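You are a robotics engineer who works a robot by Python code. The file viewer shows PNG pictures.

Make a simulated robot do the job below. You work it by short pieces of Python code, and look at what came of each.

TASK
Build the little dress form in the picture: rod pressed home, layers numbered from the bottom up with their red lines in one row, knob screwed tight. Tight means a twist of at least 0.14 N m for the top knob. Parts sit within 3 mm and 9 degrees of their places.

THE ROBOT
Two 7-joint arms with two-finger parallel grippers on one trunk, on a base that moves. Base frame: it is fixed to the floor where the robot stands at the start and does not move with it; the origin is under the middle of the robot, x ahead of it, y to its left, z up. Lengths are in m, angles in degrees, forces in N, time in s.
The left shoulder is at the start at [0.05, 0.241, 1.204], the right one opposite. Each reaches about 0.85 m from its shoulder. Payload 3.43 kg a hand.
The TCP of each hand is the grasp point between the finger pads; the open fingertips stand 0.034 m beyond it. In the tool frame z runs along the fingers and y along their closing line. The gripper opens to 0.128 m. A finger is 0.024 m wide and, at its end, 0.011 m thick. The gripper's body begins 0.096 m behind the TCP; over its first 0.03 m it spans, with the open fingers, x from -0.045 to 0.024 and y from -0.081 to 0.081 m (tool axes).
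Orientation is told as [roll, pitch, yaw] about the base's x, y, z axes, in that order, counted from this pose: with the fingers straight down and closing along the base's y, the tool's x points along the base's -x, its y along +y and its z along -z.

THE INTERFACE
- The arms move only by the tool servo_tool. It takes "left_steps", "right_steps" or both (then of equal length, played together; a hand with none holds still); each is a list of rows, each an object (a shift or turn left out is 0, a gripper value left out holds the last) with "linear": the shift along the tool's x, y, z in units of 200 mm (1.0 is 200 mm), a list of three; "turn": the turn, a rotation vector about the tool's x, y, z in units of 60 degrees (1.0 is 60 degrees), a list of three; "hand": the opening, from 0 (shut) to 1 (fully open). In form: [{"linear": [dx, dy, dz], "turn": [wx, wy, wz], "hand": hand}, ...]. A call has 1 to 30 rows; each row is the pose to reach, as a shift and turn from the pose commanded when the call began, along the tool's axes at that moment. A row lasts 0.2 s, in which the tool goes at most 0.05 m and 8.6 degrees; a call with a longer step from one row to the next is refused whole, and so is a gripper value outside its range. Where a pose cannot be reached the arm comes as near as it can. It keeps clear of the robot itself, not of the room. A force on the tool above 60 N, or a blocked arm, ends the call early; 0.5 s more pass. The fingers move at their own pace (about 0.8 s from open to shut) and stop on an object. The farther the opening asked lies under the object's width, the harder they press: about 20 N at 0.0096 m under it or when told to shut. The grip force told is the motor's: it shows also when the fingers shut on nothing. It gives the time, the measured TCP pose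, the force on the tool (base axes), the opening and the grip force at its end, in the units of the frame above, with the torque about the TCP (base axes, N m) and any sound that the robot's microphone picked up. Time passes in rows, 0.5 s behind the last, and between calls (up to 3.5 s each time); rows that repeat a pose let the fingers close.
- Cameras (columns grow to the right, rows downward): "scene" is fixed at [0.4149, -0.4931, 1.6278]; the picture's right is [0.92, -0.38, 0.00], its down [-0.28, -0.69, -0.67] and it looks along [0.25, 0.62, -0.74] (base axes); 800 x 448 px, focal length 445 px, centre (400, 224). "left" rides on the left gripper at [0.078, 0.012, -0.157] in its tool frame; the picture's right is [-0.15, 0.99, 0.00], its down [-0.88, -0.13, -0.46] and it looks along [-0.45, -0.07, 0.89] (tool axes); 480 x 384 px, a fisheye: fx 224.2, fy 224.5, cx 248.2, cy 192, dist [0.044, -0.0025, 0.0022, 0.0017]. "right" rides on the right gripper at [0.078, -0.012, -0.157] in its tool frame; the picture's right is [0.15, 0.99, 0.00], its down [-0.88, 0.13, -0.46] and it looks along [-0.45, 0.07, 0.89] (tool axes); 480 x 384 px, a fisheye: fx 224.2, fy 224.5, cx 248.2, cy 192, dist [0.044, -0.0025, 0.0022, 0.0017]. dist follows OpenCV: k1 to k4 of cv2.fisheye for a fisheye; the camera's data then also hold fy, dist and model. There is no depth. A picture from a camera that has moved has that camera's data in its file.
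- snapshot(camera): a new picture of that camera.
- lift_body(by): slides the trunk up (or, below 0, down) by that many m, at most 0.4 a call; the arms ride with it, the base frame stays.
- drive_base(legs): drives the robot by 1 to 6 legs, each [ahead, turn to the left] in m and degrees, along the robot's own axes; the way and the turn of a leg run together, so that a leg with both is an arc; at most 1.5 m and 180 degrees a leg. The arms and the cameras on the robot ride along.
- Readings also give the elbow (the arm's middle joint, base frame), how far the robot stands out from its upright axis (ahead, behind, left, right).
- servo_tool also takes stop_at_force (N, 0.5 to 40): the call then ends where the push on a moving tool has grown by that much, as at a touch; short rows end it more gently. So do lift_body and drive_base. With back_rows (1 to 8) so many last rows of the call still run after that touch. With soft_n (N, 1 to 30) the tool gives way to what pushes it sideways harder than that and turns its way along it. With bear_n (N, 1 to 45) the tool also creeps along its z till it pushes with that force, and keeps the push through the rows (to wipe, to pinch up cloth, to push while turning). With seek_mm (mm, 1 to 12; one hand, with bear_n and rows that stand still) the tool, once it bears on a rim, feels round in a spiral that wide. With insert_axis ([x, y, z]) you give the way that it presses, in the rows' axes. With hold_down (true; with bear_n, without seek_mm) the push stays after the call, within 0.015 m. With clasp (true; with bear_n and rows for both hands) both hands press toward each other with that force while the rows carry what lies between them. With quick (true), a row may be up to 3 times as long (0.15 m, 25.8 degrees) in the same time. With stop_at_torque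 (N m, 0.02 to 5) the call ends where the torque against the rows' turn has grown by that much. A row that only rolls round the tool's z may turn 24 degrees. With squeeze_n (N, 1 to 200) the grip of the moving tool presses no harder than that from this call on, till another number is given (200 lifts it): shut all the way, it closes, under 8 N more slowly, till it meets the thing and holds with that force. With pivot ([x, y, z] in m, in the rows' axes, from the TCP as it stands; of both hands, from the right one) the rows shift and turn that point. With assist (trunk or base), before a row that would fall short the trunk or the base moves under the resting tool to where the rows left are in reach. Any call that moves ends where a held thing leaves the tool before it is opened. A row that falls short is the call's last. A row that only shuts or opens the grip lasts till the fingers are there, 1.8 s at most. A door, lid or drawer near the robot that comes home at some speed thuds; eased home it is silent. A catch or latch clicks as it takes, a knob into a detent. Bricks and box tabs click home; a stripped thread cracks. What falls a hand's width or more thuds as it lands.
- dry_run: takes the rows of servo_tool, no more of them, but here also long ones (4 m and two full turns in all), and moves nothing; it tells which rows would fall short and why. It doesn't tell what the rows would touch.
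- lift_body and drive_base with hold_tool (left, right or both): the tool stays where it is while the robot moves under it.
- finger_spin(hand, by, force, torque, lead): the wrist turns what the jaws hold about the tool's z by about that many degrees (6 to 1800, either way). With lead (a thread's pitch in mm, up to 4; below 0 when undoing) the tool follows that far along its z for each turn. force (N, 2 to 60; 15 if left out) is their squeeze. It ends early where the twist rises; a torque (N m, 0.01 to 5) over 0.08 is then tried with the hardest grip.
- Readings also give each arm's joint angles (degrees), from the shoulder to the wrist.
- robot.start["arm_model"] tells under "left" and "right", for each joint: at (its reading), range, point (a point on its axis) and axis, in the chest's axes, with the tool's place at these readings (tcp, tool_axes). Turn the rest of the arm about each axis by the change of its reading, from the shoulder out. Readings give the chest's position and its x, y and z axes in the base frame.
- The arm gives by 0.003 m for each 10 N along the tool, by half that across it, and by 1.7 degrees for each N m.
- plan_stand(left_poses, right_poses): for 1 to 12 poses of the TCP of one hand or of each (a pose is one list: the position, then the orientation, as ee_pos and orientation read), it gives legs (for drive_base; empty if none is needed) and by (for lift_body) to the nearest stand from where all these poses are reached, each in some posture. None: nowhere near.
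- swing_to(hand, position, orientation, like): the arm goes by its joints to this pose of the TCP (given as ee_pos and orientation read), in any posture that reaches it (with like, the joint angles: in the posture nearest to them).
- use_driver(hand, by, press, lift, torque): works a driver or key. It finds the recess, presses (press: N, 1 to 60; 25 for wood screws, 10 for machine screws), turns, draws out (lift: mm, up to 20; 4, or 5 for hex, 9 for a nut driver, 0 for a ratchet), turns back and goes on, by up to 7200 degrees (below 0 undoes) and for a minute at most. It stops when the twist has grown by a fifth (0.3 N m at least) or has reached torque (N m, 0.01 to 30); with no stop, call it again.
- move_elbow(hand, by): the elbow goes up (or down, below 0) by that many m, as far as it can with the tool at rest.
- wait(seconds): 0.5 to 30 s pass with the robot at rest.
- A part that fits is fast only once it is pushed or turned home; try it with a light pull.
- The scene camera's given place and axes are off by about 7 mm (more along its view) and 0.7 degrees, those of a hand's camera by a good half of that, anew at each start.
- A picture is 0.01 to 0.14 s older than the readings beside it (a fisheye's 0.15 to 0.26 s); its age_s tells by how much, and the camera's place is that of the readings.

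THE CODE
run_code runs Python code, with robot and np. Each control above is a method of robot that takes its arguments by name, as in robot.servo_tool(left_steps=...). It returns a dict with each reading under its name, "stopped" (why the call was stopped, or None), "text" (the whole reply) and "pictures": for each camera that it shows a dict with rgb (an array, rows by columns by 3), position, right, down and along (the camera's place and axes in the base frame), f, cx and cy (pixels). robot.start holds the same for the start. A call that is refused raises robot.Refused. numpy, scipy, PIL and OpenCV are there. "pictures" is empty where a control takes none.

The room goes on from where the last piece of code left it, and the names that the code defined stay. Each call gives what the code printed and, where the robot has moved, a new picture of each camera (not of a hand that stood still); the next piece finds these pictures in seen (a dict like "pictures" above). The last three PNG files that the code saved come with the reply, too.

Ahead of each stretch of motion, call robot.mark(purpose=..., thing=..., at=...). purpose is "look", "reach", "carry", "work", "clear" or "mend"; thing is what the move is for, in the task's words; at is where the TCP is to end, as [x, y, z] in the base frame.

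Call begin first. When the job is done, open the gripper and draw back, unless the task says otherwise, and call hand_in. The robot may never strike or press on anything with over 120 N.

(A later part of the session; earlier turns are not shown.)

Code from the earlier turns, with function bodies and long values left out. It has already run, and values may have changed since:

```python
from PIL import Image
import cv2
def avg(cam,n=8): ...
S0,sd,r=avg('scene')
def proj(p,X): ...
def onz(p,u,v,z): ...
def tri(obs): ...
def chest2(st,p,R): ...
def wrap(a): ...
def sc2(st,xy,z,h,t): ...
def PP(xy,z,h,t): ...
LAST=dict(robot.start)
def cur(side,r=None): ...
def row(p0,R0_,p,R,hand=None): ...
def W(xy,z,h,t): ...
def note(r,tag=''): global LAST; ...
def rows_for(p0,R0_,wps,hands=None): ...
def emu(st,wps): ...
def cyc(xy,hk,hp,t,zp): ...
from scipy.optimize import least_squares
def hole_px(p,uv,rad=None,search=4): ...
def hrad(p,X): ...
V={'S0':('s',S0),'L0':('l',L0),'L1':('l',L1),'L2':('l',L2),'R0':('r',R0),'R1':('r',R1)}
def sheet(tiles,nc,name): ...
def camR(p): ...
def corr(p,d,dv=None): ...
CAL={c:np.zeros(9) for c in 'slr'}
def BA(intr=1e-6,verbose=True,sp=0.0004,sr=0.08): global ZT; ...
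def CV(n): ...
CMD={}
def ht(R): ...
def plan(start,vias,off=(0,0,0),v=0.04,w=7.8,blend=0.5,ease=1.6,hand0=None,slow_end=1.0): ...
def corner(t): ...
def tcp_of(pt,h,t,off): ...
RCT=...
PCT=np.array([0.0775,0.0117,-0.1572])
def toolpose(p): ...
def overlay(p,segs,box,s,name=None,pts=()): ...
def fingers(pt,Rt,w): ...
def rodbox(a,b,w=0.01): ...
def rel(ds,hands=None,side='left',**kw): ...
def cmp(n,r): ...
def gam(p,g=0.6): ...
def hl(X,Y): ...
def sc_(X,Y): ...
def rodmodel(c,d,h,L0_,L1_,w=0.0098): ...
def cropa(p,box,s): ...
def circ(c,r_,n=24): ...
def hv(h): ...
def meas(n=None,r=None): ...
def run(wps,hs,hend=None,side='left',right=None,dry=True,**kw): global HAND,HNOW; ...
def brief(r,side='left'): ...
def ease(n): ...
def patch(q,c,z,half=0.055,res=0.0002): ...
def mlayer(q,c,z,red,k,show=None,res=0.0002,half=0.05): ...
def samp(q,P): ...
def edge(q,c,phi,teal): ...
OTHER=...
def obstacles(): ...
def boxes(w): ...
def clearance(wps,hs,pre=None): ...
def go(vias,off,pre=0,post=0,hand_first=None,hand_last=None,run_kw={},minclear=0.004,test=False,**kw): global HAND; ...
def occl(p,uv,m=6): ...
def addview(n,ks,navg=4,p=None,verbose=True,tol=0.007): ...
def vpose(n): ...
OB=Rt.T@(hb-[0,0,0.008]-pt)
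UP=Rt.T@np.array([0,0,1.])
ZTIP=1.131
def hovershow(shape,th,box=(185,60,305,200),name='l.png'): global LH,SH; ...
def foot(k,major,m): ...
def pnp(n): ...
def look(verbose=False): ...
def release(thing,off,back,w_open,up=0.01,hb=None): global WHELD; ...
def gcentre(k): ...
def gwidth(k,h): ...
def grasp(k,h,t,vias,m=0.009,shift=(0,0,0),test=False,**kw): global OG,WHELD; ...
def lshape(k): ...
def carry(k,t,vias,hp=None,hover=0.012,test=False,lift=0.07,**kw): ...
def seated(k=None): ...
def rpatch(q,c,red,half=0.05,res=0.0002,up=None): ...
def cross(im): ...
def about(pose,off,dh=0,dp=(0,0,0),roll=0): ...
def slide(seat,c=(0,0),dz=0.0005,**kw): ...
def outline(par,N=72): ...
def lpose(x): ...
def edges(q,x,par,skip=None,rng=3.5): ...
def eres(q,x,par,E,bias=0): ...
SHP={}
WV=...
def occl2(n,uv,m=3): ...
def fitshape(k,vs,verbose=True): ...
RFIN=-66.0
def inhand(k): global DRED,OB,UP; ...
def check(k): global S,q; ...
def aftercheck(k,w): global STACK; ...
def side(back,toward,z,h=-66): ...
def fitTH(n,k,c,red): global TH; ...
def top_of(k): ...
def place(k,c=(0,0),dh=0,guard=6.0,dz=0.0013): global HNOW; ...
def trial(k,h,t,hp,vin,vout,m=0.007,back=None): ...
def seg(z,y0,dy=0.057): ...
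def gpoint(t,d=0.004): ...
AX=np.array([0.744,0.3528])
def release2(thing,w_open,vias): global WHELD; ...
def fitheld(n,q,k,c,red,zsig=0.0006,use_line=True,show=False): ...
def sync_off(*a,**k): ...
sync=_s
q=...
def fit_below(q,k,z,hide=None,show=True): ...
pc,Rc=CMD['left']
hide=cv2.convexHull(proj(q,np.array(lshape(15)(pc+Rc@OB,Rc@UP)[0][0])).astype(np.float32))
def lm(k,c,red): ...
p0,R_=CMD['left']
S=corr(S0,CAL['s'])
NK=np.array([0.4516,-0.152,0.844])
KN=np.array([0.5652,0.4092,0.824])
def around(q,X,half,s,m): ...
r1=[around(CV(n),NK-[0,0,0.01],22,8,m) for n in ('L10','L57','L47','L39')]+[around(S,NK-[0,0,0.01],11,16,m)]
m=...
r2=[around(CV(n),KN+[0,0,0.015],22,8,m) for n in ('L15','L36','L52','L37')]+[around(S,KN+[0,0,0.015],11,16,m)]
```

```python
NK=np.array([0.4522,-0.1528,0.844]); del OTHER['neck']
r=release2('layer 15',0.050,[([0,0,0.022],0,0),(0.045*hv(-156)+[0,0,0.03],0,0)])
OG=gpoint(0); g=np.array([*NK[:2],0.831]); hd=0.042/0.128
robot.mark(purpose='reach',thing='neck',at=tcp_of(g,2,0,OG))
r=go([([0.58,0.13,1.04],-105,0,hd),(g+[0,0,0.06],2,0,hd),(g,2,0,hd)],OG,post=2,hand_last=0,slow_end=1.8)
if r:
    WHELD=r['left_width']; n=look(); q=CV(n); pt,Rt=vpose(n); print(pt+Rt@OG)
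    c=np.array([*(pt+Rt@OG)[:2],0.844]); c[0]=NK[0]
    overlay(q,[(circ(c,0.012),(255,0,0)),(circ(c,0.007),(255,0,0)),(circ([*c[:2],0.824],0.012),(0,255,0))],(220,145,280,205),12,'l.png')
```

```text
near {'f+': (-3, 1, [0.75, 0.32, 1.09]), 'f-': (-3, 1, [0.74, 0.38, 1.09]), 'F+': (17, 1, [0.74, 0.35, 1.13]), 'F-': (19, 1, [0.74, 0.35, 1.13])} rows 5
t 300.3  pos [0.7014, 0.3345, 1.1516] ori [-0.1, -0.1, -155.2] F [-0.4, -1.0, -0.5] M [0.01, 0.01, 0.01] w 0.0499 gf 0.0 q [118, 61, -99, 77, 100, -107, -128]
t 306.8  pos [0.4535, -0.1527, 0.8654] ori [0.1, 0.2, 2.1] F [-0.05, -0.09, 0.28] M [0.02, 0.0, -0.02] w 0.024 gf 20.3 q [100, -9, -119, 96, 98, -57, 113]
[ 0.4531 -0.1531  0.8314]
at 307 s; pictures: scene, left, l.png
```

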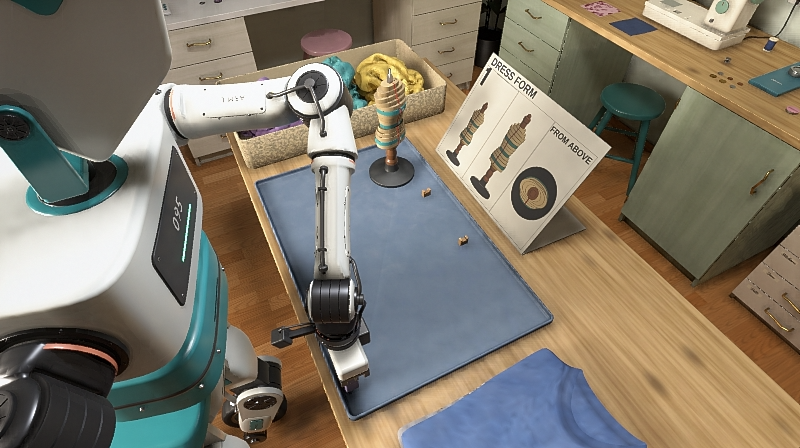

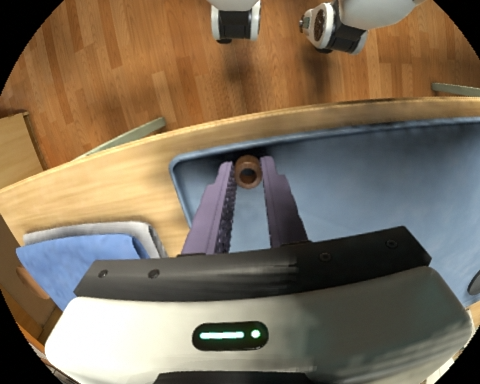

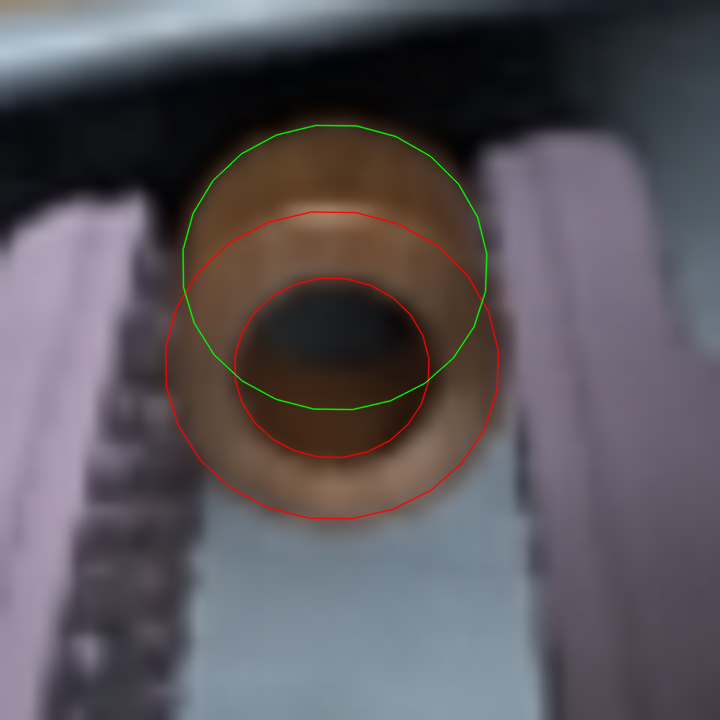

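```python
c=onz(q,220+336/12,145+371/12,0.844); OB=Rt.T@(c-[0,0,0.020]-pt); UP=Rt.T@np.array([0,0,1.]); print(c,OB); sync(None,0.15)
p0,R_=CMD['left']; b0=p0+R_@OB; tgt=np.array([*AX,ZTIP+0.012])
robot.mark(purpose='carry',thing='neck',at=tcp_of(tgt,24,0,OB))
r=go([(b0+[0,0,0.07],2,0),([0.67,0.22,1.17],20,0),(tgt+[0,0,0.022],24,0),(tgt,24,0)],OB,slow_end=1.3)
if r:
    q,S=hovershow(lambda b,up:[(circ(b,0.012),(255,255,0)),(circ(b+0.02*up,0.007),(255,255,0)),(circ(b+0.02*up,0.012),(255,255,0))]+lm(15,np.r_[AX,top_of(15)],RFIN)+lm(14,np.r_[AX,top_of(14)],RFIN),0.02,box=(185,70,305,210))
    overlay(q,lm(15,np.r_[AX,top_of(15)],RFIN)+lm(14,np.r_[AX,top_of(14)],RFIN),(220,118,280,183),10,'t.png')
```

```text
[ 0.4524 -0.1528  0.844 ] [0.0006 0.0003 0.0414]
sync [1.3 0.1 0.4] [0.09 0.2  0.1 ]
near {'f+': (16, 21, [0.74, 0.35, 1.13]), 'f-': (17, 21, [0.74, 0.35, 1.13])} rows 21
t 311.3  pos [0.7427, 0.3523, 1.185] ori [-0.1, -0.2, 23.7] F [0.0, 0.3, 0.1] M [0.01, 0.02, 0.04] w 0.024 gf 19.8 q [126, 50, -114, 57, 106, -105, 38]
hover: cam-cmd [-1.   0.6 -0.6] read-cmd [-2.  -0.5  0.6] [ 0.09 -0.29 -0.29]
at 311 s; pictures: scene, left, l.png, t.png
```

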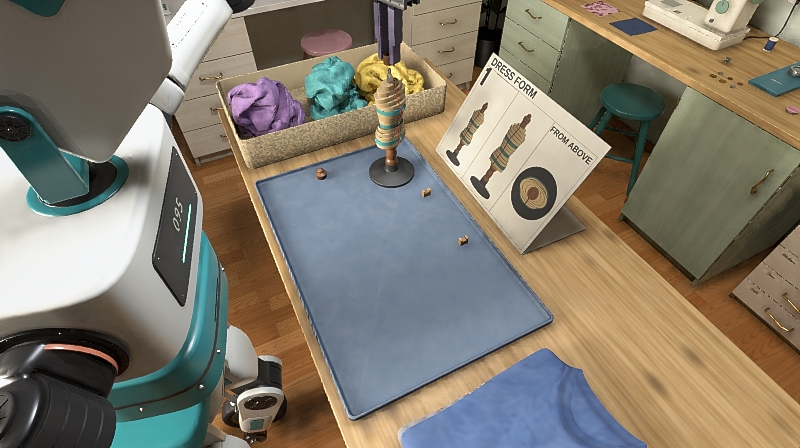

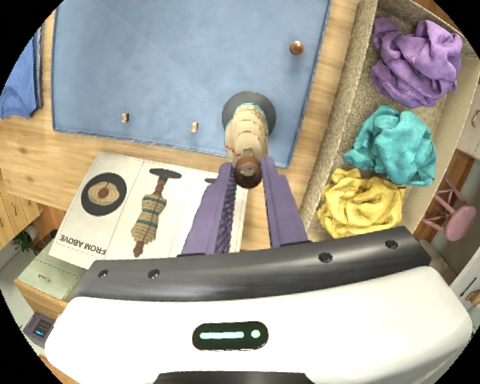

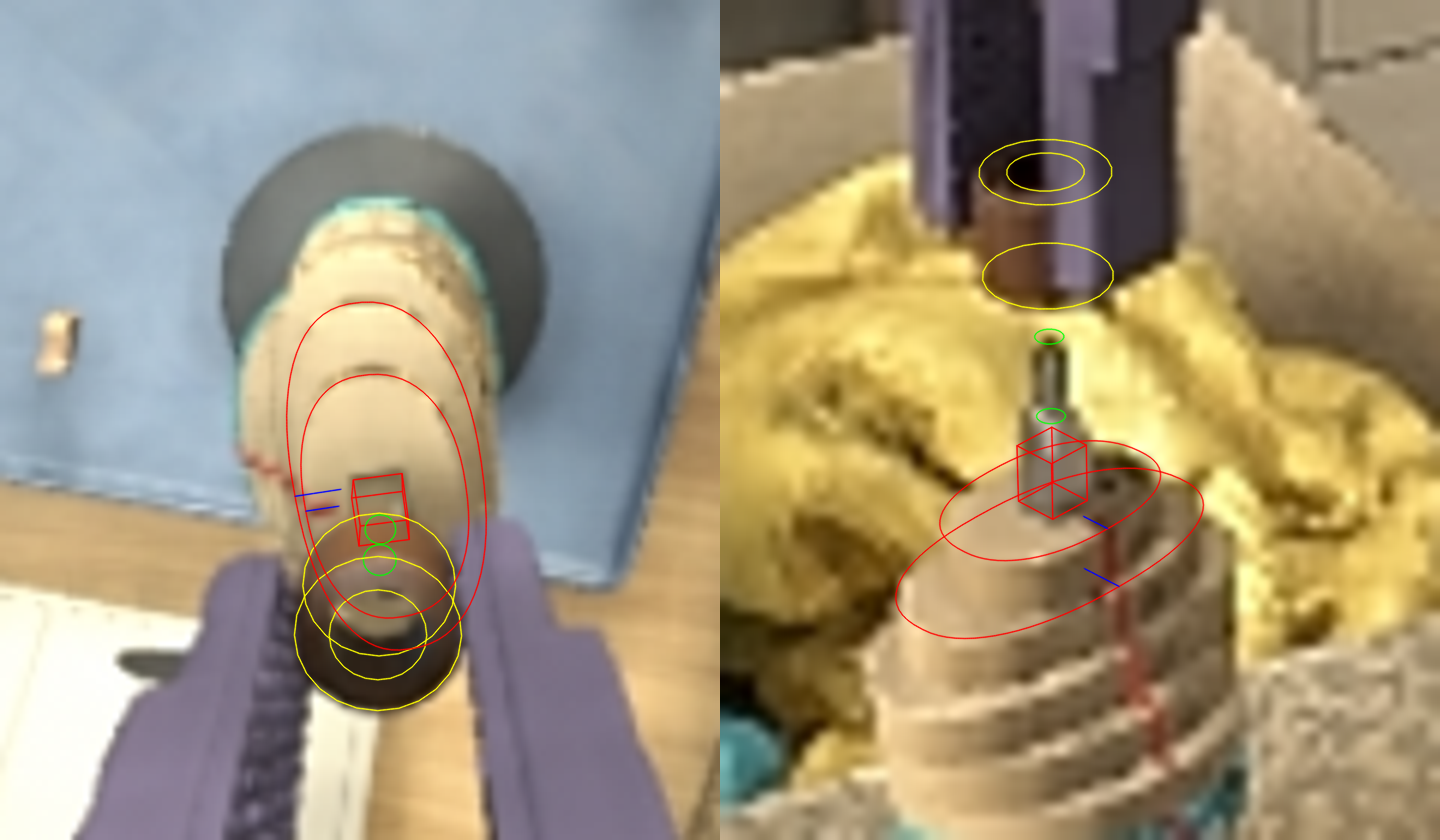

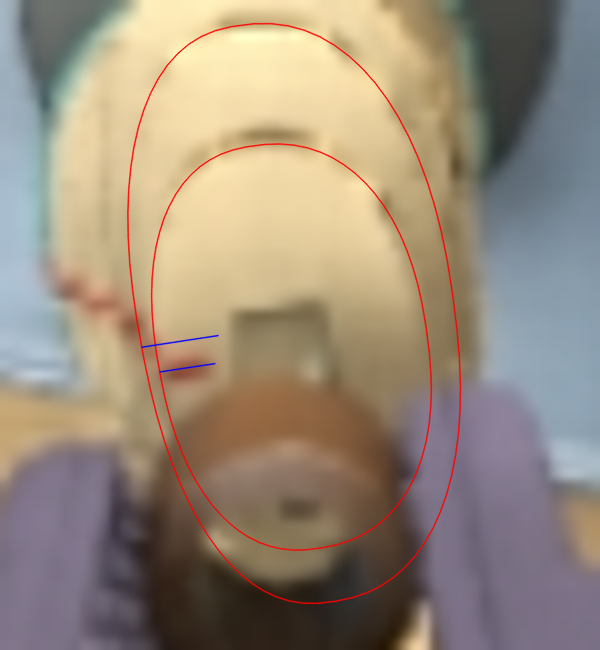

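```python
r=place('neck',(0.0005,0.0),dh=0,dz=-0.0005)
n=seated()
```

```text
t 313.9  pos [0.7445, 0.3531, 1.1389] ori [0.0, -0.2, 23.7] F [-0.08, 0.09, 0.93] M [0.01, 0.01, 0.0] w 0.024 gf 20.2 q [124, 53, -117, 63, 107, -99, 40]
bottom read [0.7439 0.3532 1.0975] cmd [0.7445 0.3528 1.097 ] vision [0.7445 0.3526 1.0974] marks 0
at 314 s; pictures: scene, left, l.png
```

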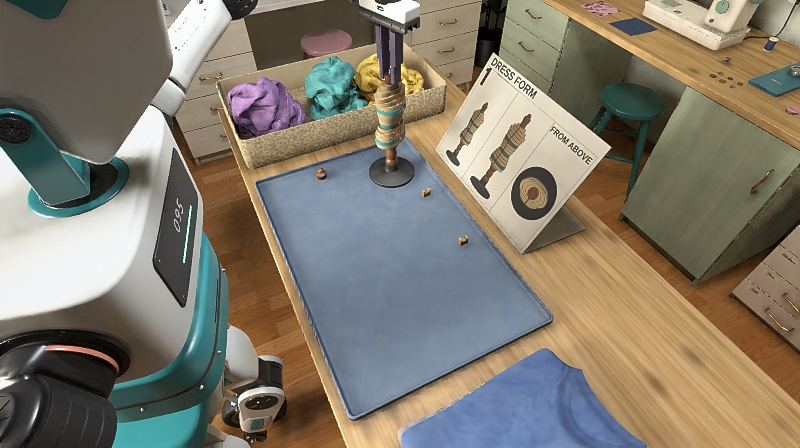

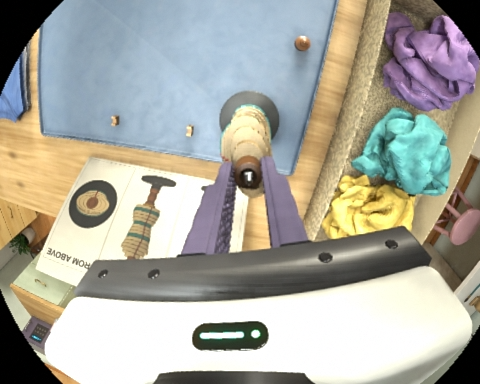

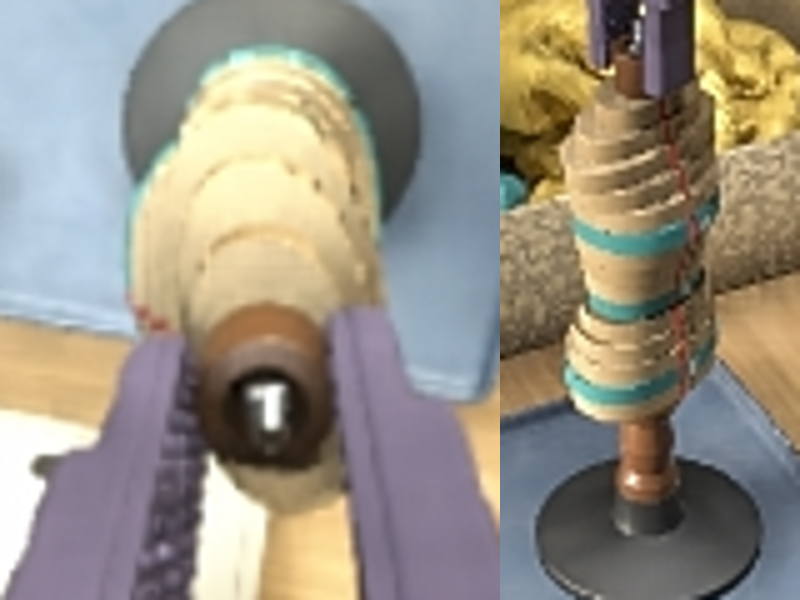

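```python
p0,R_=CMD['left']; CMD['left']=(p0+[-0.0002,0.0001,0.0002],R_)
r=release2('neck',0.048,[([0,0,0.018],0,0),(0.045*hv(-156)+[0,0,0.022],0,0)])
del OTHER['knob']; KN=np.array([0.5635,0.4095,0.824]); g=KN+[0,0,0.005]; hd=0.048/0.128
robot.mark(purpose='reach',thing='knob',at=tcp_of(g,75,0,OG))
r=go([([0.6,0.38,1.08],45,0,hd),(g+[0,0,0.07],75,0,hd),(g,75,0,hd)],OG,slow_end=1.8)
def cmdcam(p):
    pc,Rc=CMD['left']; P=dict(p); P['position']=pc+Rc@PCT; P['right'],P['down'],P['along']=(Rc@RCT).T; return corr(P,CAL['l'])
def kmodel(c): return [(circ(c,0.0145,36),(0,255,0)),(circ(c+[0,0,0.012],0.015,36),(255,0,0)),(circ(c+[0,0,0.021],0.008),(0,255,255)),(circ(c+[0,0,0.029],0.001),(255,255,0))]
if r:
    LK,_,_=avg('left',8); q=cmdcam(LK); print(toolpose(LK)[0]-CMD['left'][0],cur('left')[0]-CMD['left'][0])
    Image.fromarray(np.hstack([overlay(gam(q),kmodel(KN),(220,145,280,205),12),overlay(gam(q),[],(220,145,280,205),12)])).save('l.png')
```

```text
near {'f+': (10, 1, [0.74, 0.38, 1.09]), 'f-': (10, 1, [0.75, 0.32, 1.09])} rows 5
t 315.7  pos [0.7034, 0.3331, 1.1608] ori [-0.2, -0.4, 24.1] F [-0.1, -0.6, 0.4] M [0.02, -0.01, -0.01] w 0.0482 gf 0.0 q [129, 58, -115, 76, 106, -103, 49]
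t 318.7  pos [0.5628, 0.4095, 0.862] ori [0.1, -0.1, 75.0] F [0.2, 0.3, 0.6] M [0.0, 0.01, 0.03] w 0.0482 gf 0.1 q [111, 93, -132, 108, 81, -70, 102]
[-0.0003  0.0007 -0.0023] [-0.0007  0.     -0.001 ]
at 319 s; pictures: scene, left, l.png
```

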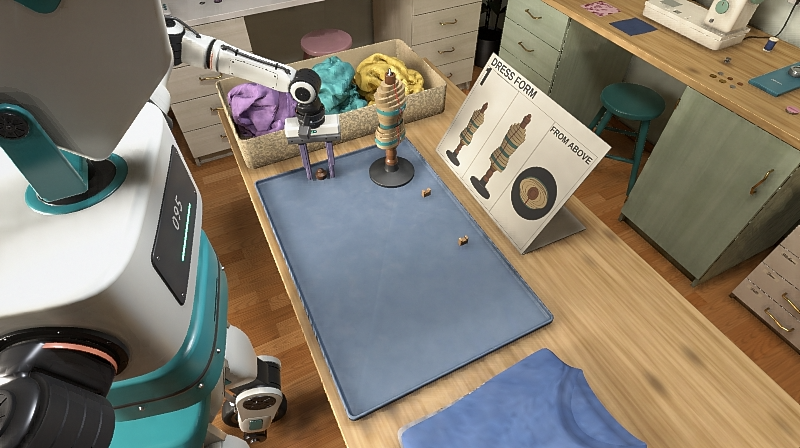

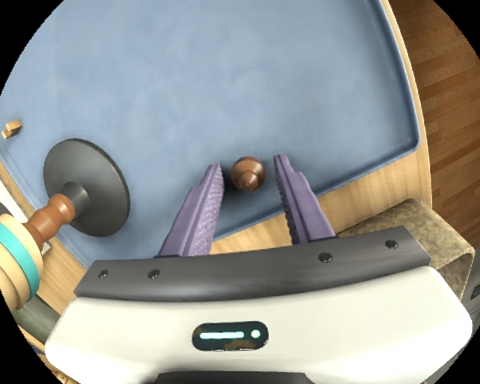

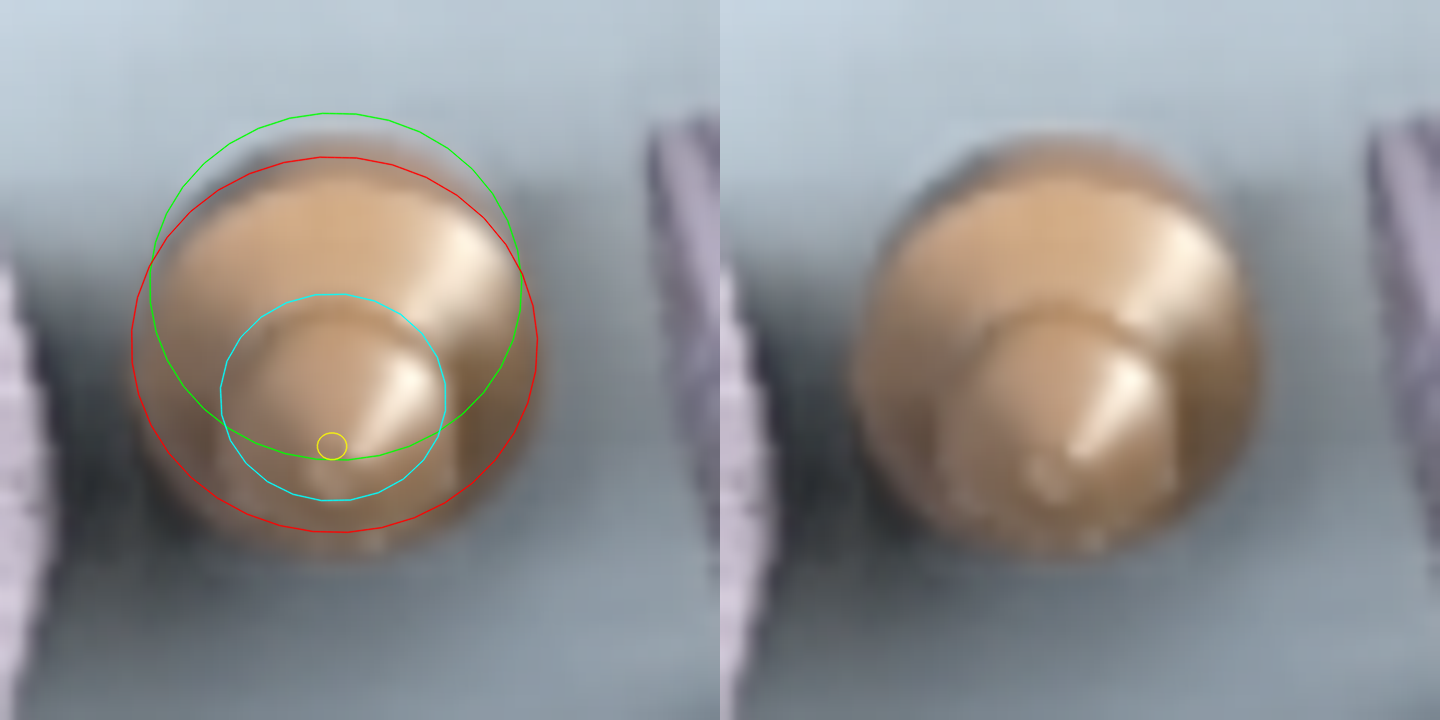

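```python
old=np.array([0.5652,0.4092,0.839]); obs=[]
for nn,X_,Y_ in (('L15',228,258),('L52',216,243),('L37',182,266),('L36',103,203)):
    qq=CV(nn); uv=proj(qq,old); obs.append((qq,int(uv[0])-22+X_/8,int(uv[1])-22+Y_/8))
obs.append((CV('L14'),200+1215/8,125+372/8))
T,e=tri(obs); print(T,e)
ztrue=-0.0012
q=cmdcam(LK); q['position']=q['position']+[0,0,ztrue]
a=onz(q,220+331/12,145+477/12,T[2]); print('by tip',a)
for hh in (0.011,0.013,0.015):
    P=np.array([onz(q,220+x/12,145+y/12,0.824+hh) for x,y in [(335,180),(335,565),(130,372),(547,365)]]); print(hh,P.mean(0),np.linalg.norm(P[0]-P[1]),np.linalg.norm(P[2]-P[3]))
print('bottom rim near point',onz(q,220+340/12,145+131/12,0.824))
print('tool axis',CMD['left'][0])
c=np.array([*T[:2],0.824])
def kmodel(c,h=0.013): return [(circ(c,0.0135,36),(0,255,0)),(circ(c+[0,0,h],0.015,36),(255,0,0)),(circ(c+[0,0,T[2]-0.824],0.002),(255,255,0))]
sheet([around(CV(nn),c+[0,0,0.012],27,7,kmodel(c)) for nn in ('L14','L15','L52','L37')],4,'t.png')
```

```text
[0.5625 0.4092 0.8546] [array([1.3, 0.8]), array([-1. ,  0.1]), array([-2.4, -0. ]), array([2.2, 0.3]), array([ 2.2, -0.4])]
by tip [0.5639 0.4104 0.8546]
0.011 [0.5641 0.4112 0.835 ] 0.030971879529928217 0.03086567769658378
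0.013 [0.5637 0.4104 0.837 ] 0.030633817740220438 0.030528775112658595
0.015 [0.5633 0.4096 0.839 ] 0.03029575595051266 0.03019187252873345
bottom rim near point [0.5577 0.3973 0.824 ]
tool axis [0.5635 0.4095 0.863 ]
at 319 s; pictures: t.png
```

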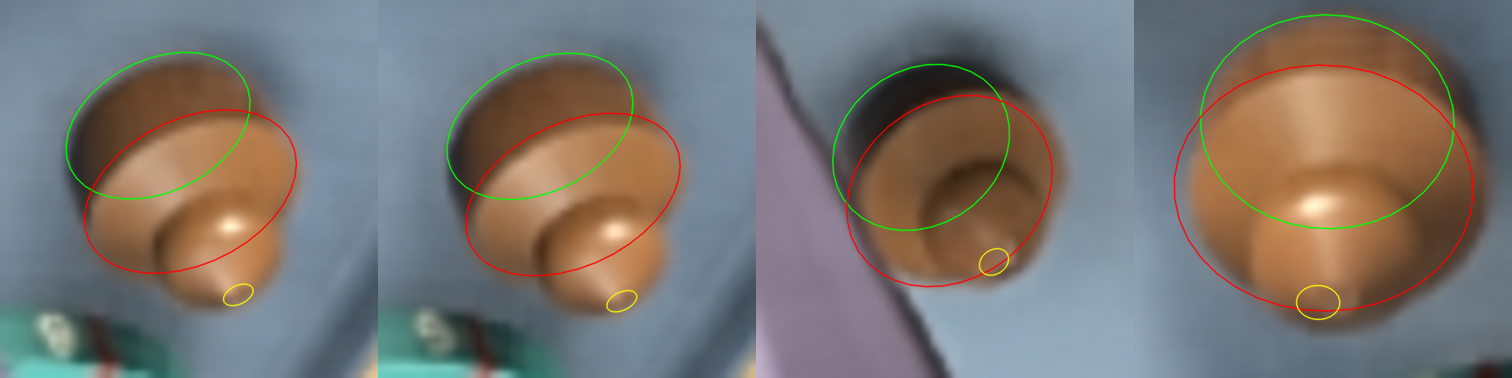

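```python
g=KN+[0.0003,0.0011,0.003]
robot.mark(purpose='reach',thing='knob',at=tcp_of(g,75,0,OG))
r=go([(g,75,0,0.34)],OG,post=2,hand_last=0)
WHELD=r['left_width']
LK,_,_=avg('left',8); q=cmdcam(LK); dzs=((toolpose(LK)[0]-CMD['left'][0])[2]+(cur('left')[0]-CMD['left'][0])[2])/2; print(dzs)
q['position']=q['position']+[0,0,-0.001]; c=np.array([*CMD['left'][0][:2],0.824])
Image.fromarray(np.hstack([overlay(gam(q),kmodel(c),(220,145,280,205),12),overlay(gam(q),[],(220,145,280,205),12)])).save('l.png')
```

```text
t 319.7  pos [0.5628, 0.4094, 0.8603] ori [0.1, -0.1, 75.0] F [-0.05, -0.12, -0.07] M [0.01, 0.01, 0.01] w 0.0281 gf 20.1 q [111, 93, -133, 108, 81, -70, 101]
-0.0008130246534845398
at 320 s; pictures: scene, left, l.png
```

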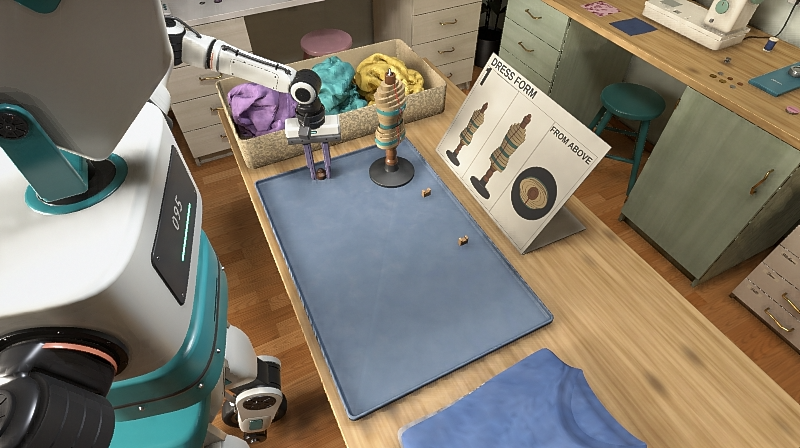

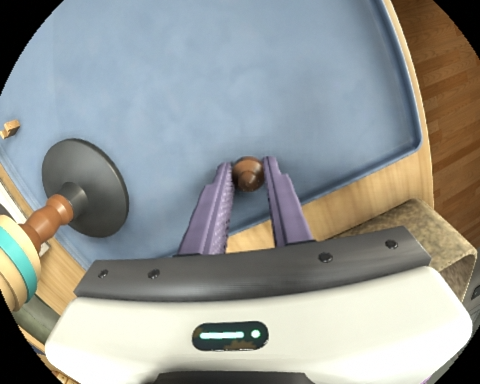

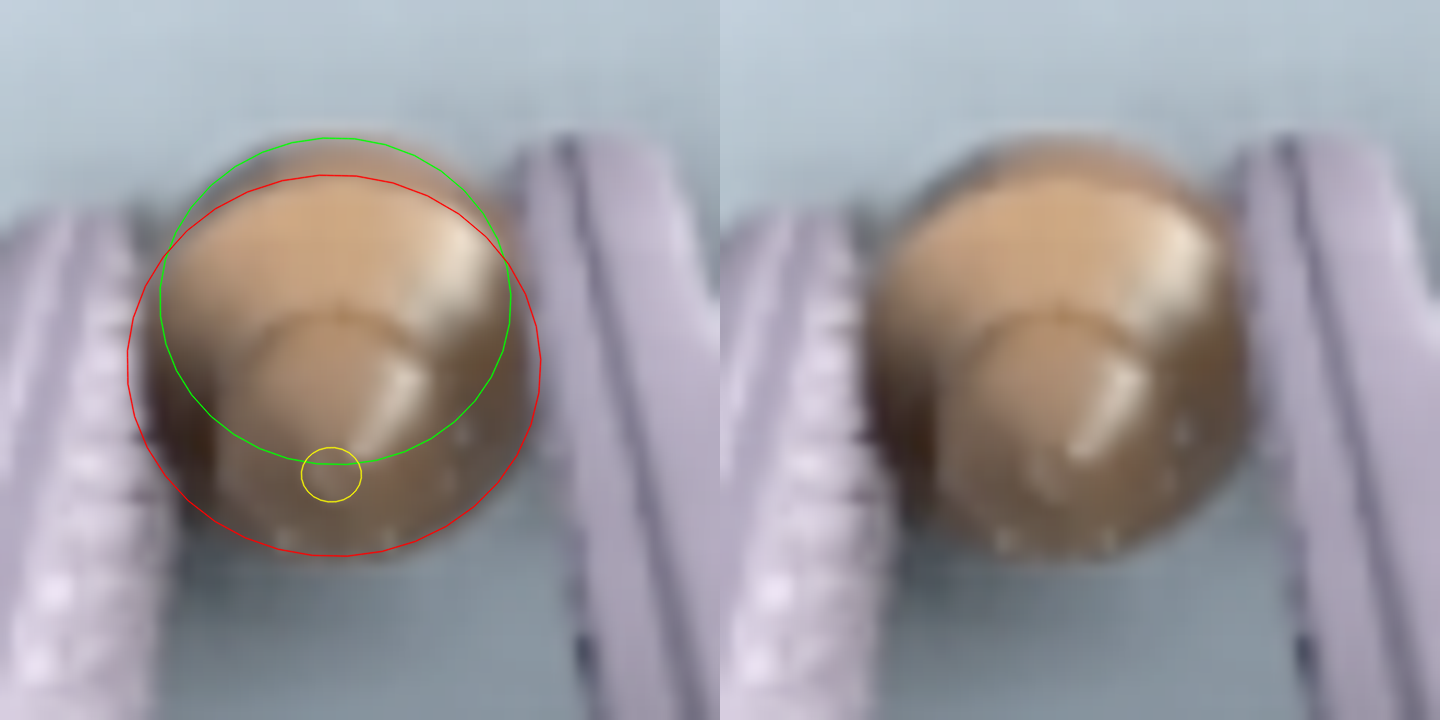

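```python
OB=np.array([-0.0002,0.0002,0.036]); UP=np.array([0,0,-1.]); STACK=1.0975
p0,R_=CMD['left']; b0=p0+R_@OB; tgt=np.array([*AX,ZTIP+0.008])
robot.mark(purpose='carry',thing='knob',at=tcp_of(tgt,130,0,OB))
r=go([(b0+[0,0,0.09],75,0),([0.63,0.385,1.17],115,0),(tgt+[0,0,0.022],130,0),(tgt,130,0)],OB,slow_end=1.3)
if r:
    STACK=1.109
    q,S=hovershow(lambda b,up:[(circ(b,0.0135),(255,255,0)),(circ(b+0.013*up,0.015),(255,255,0))],0.02,box=(205,110,285,203+1)) if False else (None,None)
    LH,_,_=avg('left',8); SH,_,_=avg('scene',6); q=cmdcam(LH); S=corr(SH,CAL['s']); pc,Rc=CMD['left']; b=pc+Rc@OB
    print(np.round((toolpose(LH)[0]-pc)*1000,1),np.round((cur('left')[0]-pc)*1000,1))
    m=[(circ(b,0.0135),(255,255,0)),(circ(b+[0,0,0.013],0.015),(255,255,0)),(circ([*AX,1.1175],0.012),(0,255,0)),(circ([*AX,1.0975],0.012),(0,255,0)),(circ([*AX,ZTIP],0.003),(0,255,255))]+lm(15,np.r_[AX,top_of(15)],RFIN)+lm(14,np.r_[AX,top_of(14)],RFIN)+lm(13,np.r_[AX,top_of(13)],RFIN)
    Image.fromarray(np.hstack([overlay(q,m,(205,120,295,200),10),overlay(S,m[:5],(372,45,412,95),16)])).save('l.png')
```

```text
near {'f+': (11, 15, [0.74, 0.35, 1.13]), 'f-': (11, 15, [0.74, 0.35, 1.13])} rows 15
t 323.1  pos [0.7417, 0.3519, 1.1744] ori [0.0, 0.2, 130.0] F [-0.1, 0.2, 0.2] M [0.03, -0.01, 0.02] w 0.0281 gf 20.4 q [121, 52, -107, 59, 102, -106, 146]
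[-0.3 -1.3 -1.8] [-2.6 -0.9 -0.6]
at 323 s; pictures: scene, left, l.png
```

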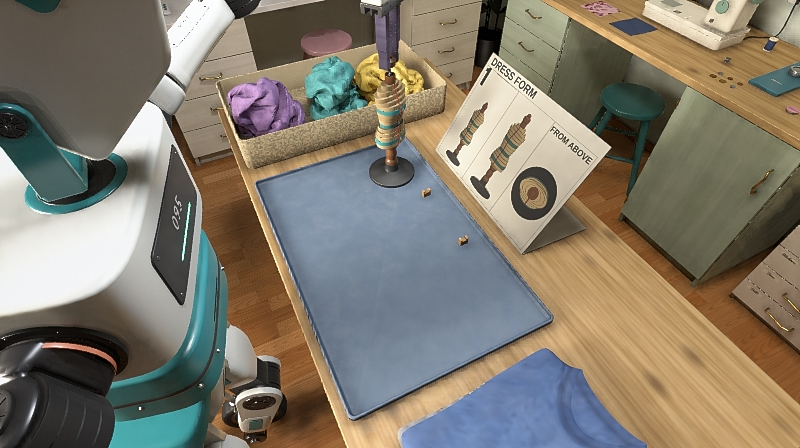

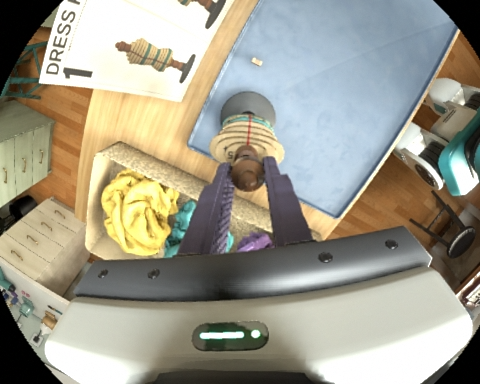

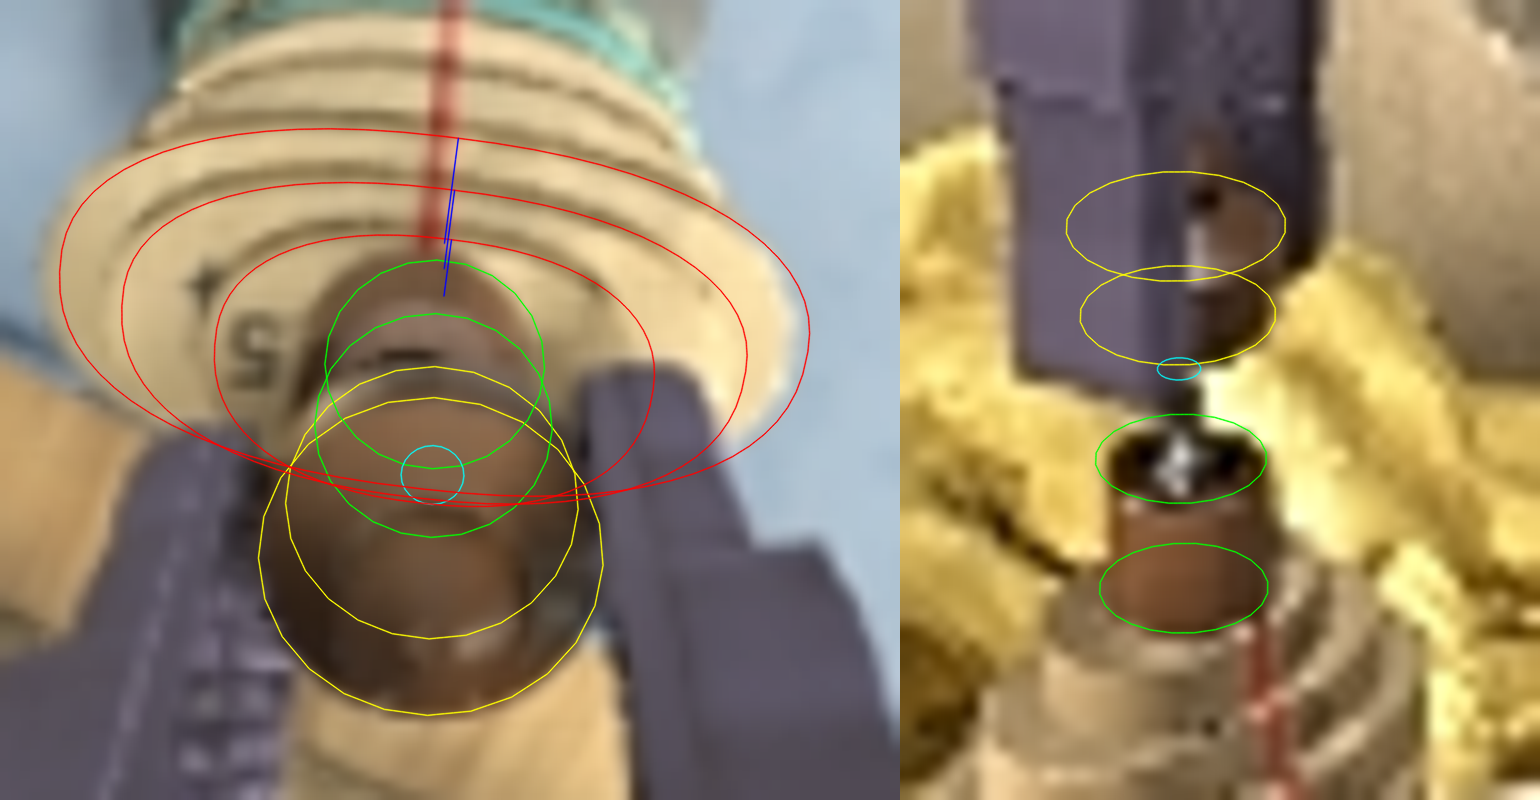

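```python
c=np.array([0.0015,0.0009,0])
ds=[c*0.6+[0,0,-0.001],c+[0,0,-0.003]]+[c+[0,0,-0.0045-0.0015*i] for i in range(13)]
r=rel(ds,stop_at_force=2.5)
p,R_=cur('left'); print('knob bottom',p+R_@OB)
def kshow():
    global LH,SH
    LH,_,_=avg('left',6); SH,_,_=avg('scene',6)
    Image.fromarray(np.hstack([cropa(LH,(205,120,295,200),8),cropa(SH,(371,50,411,90),16)])).save('l.png')
kshow()
```

```text
t 325.2 STOP pos [0.7461, 0.353, 1.1661] ori [0.1, 0.1, 130.0] F [-0.7, 0.1, 0.4] M [0.01, 0.03, 0.01] w 0.0281 gf 19.5 q [120, 52, -106, 59, 102, -106, 146]
    ['stopped in row 8 (left hand): the force on the tool changed by as much as was asked; the commanded pose now li']
knob bottom [0.7458 0.3529 1.1301]
at 325 s; pictures: scene, left, l.png
```

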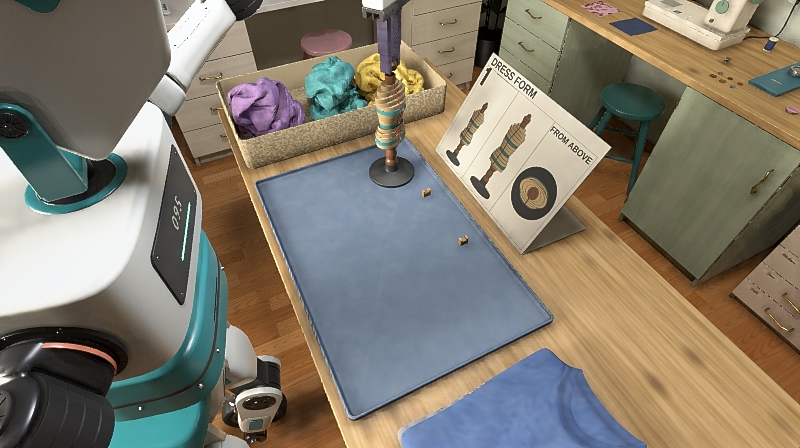

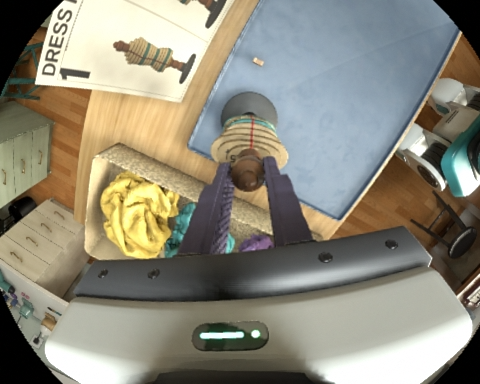

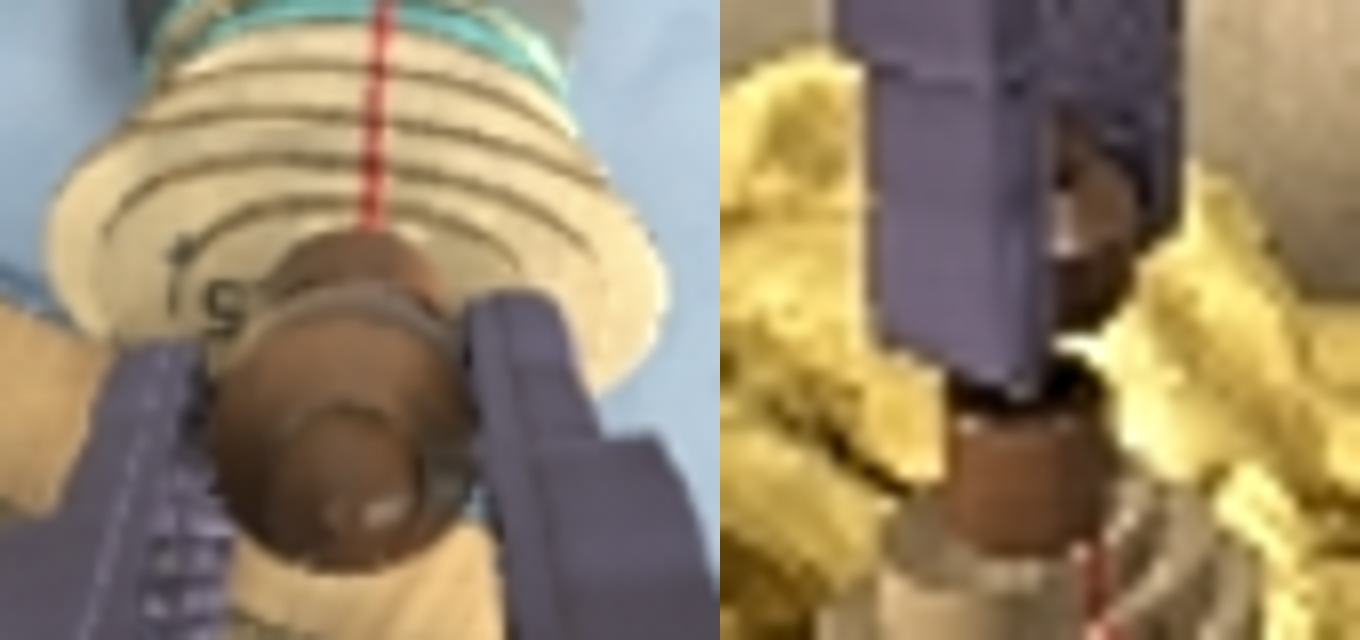

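```python
def kalign(name='l.png'):
    global LH
    LH,_,_=avg('left',8); pc,Rc=CMD['left']; q=cmdcam(LH); b=pc+Rc@OB
    print('cmd knob',b,'cam-cmd',np.round((toolpose(LH)[0]-pc)*1000,1),'read-cmd',np.round((cur('left')[0]-pc)*1000,1))
    A=b[:2]
    m=[(circ(b,0.0135),(255,255,0)),(circ(b+[0,0,0.013],0.015),(255,255,0))]+lm(15,np.r_[A,top_of(15)],RFIN)+lm(14,np.r_[A,top_of(14)],RFIN)+lm(13,np.r_[A,top_of(13)],RFIN)
    overlay(q,m,(200,125,300,200),13,name); return q
q=kalign()
```

```text
cmd knob [0.7455 0.3537 1.1301] cam-cmd [-0.  -0.5 -2. ] read-cmd [ 0.3 -0.7  0. ]
at 325 s; pictures: l.png
```

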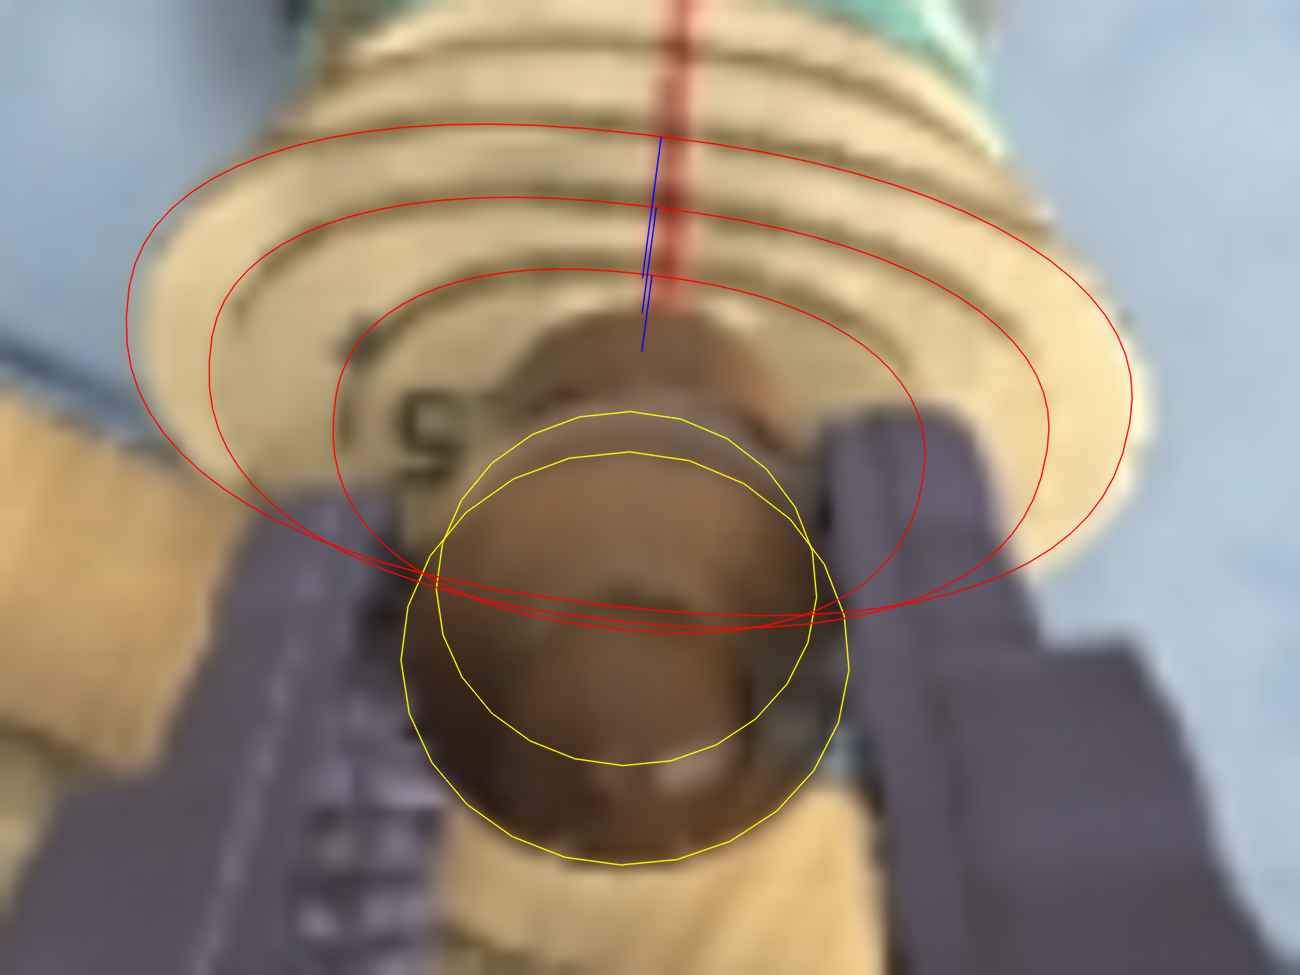

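```python
c=np.array([-0.0012,-0.0007,0])
robot.mark(purpose='work',thing='knob',at=[0.7446,0.353,1.163])
ds=[c*0.6,c,c+[0,0,-0.001]]+[c+[0,0,-0.002-0.001*i] for i in range(8)]
r=rel(ds,stop_at_force=4)
p,R_=cur('left'); print('knob bottom',p+R_@OB)
q=kalign()
```

```text
t 328.2 STOP pos [0.7427, 0.3525, 1.1587] ori [0.0, 0.1, 130.0] F [-1.0, -0.3, 0.0] M [0.01, 0.02, -0.02] w 0.0281 gf 20.1 q [120, 53, -106, 61, 101, -105, 146]
    ['stopped in row 11 (left hand): the force on the tool changed by as much as was asked; the commanded pose now l']
knob bottom [0.7425 0.3525 1.1227]
cmd knob [0.7443 0.353  1.1227] cam-cmd [-0.1 -0.5 -0.7] read-cmd [-1.9 -0.5  0. ]
at 328 s; pictures: scene, left, l.png
```

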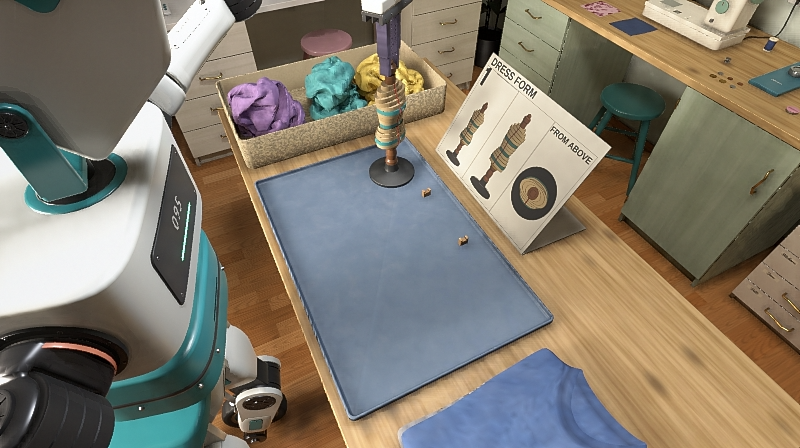

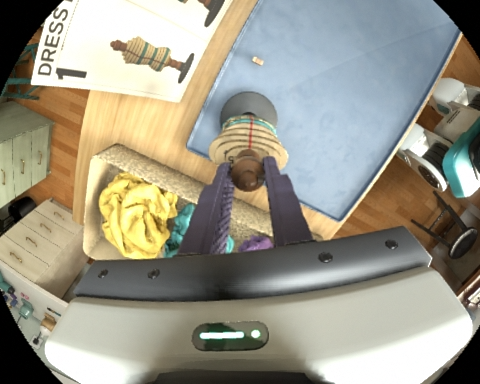

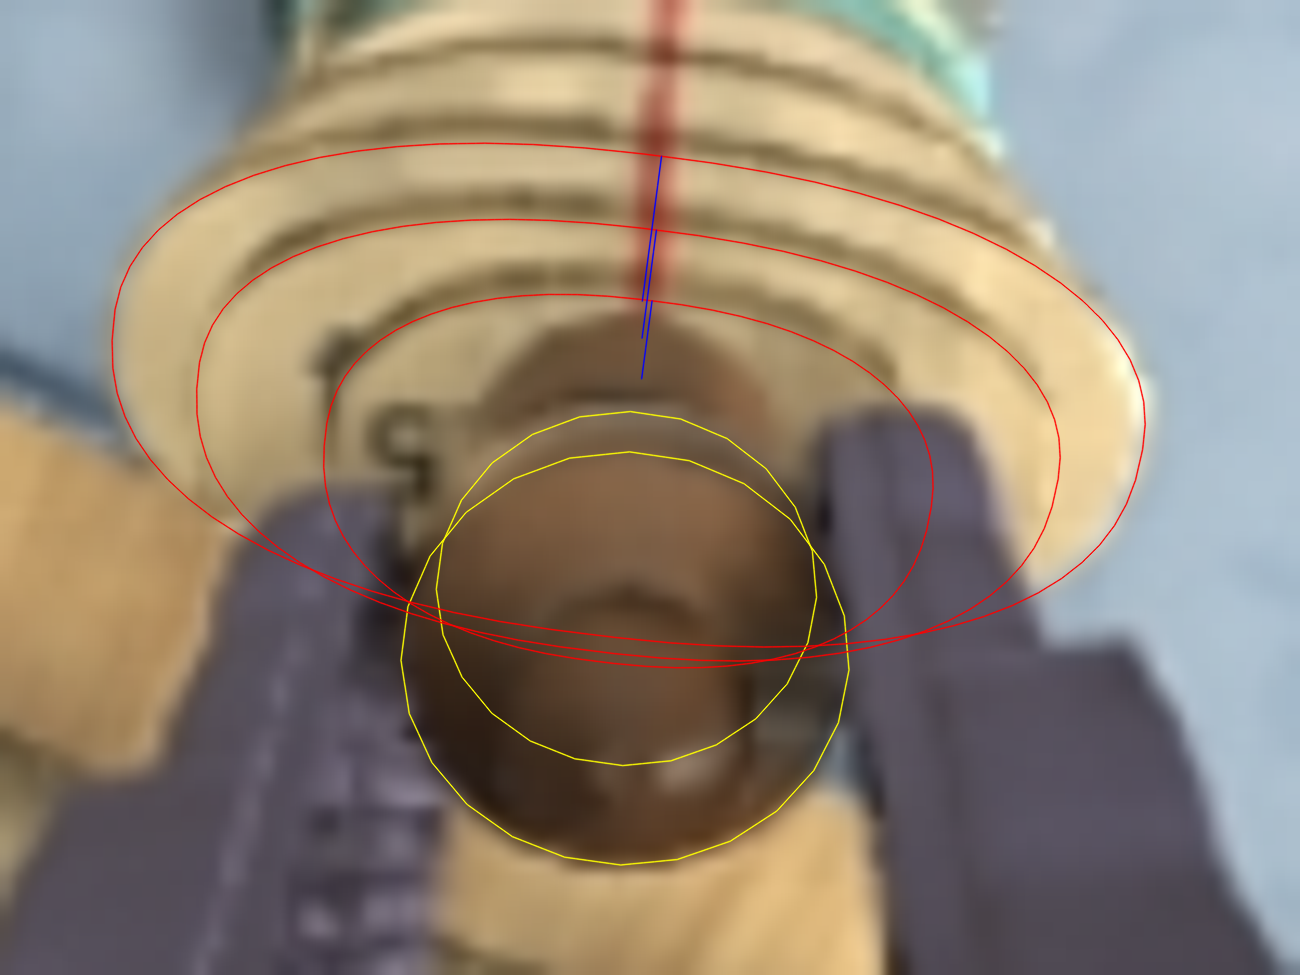

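```python
robot.mark(purpose='work',thing='knob',at=[0.744,0.3528,1.157])
angs=np.r_[8,26,np.arange(48,203,22),216]
rows=[{'turn':[0,0,float(a)/60]} for a in angs]
r=note(robot.servo_tool(left_steps=rows,bear_n=4,stop_at_torque=0.15)); brief(r); print(r['stopped'])
CMD['left']=cur('left'); HNOW=ht(CMD['left'][1])[0]
p,R_=cur('left'); print('knob bottom',p+R_@OB,toolpose(robot.snapshot(camera='left')['pictures']['left'])[0]+R_@OB)
kshow()
```

```text
t 331.0  pos [0.7441, 0.352, 1.1586] ori [-0.3, 0.0, -85.8] F [-0.7, -0.8, 2.6] M [-0.01, 0.05, 0.01] w 0.0281 gf 19.9 q [109, 54, -88, 61, 91, -111, -68]
None
knob bottom [0.7441 0.3518 1.1226] [0.7446 0.3519 1.1211]
at 331 s; pictures: scene, left, l.png
```

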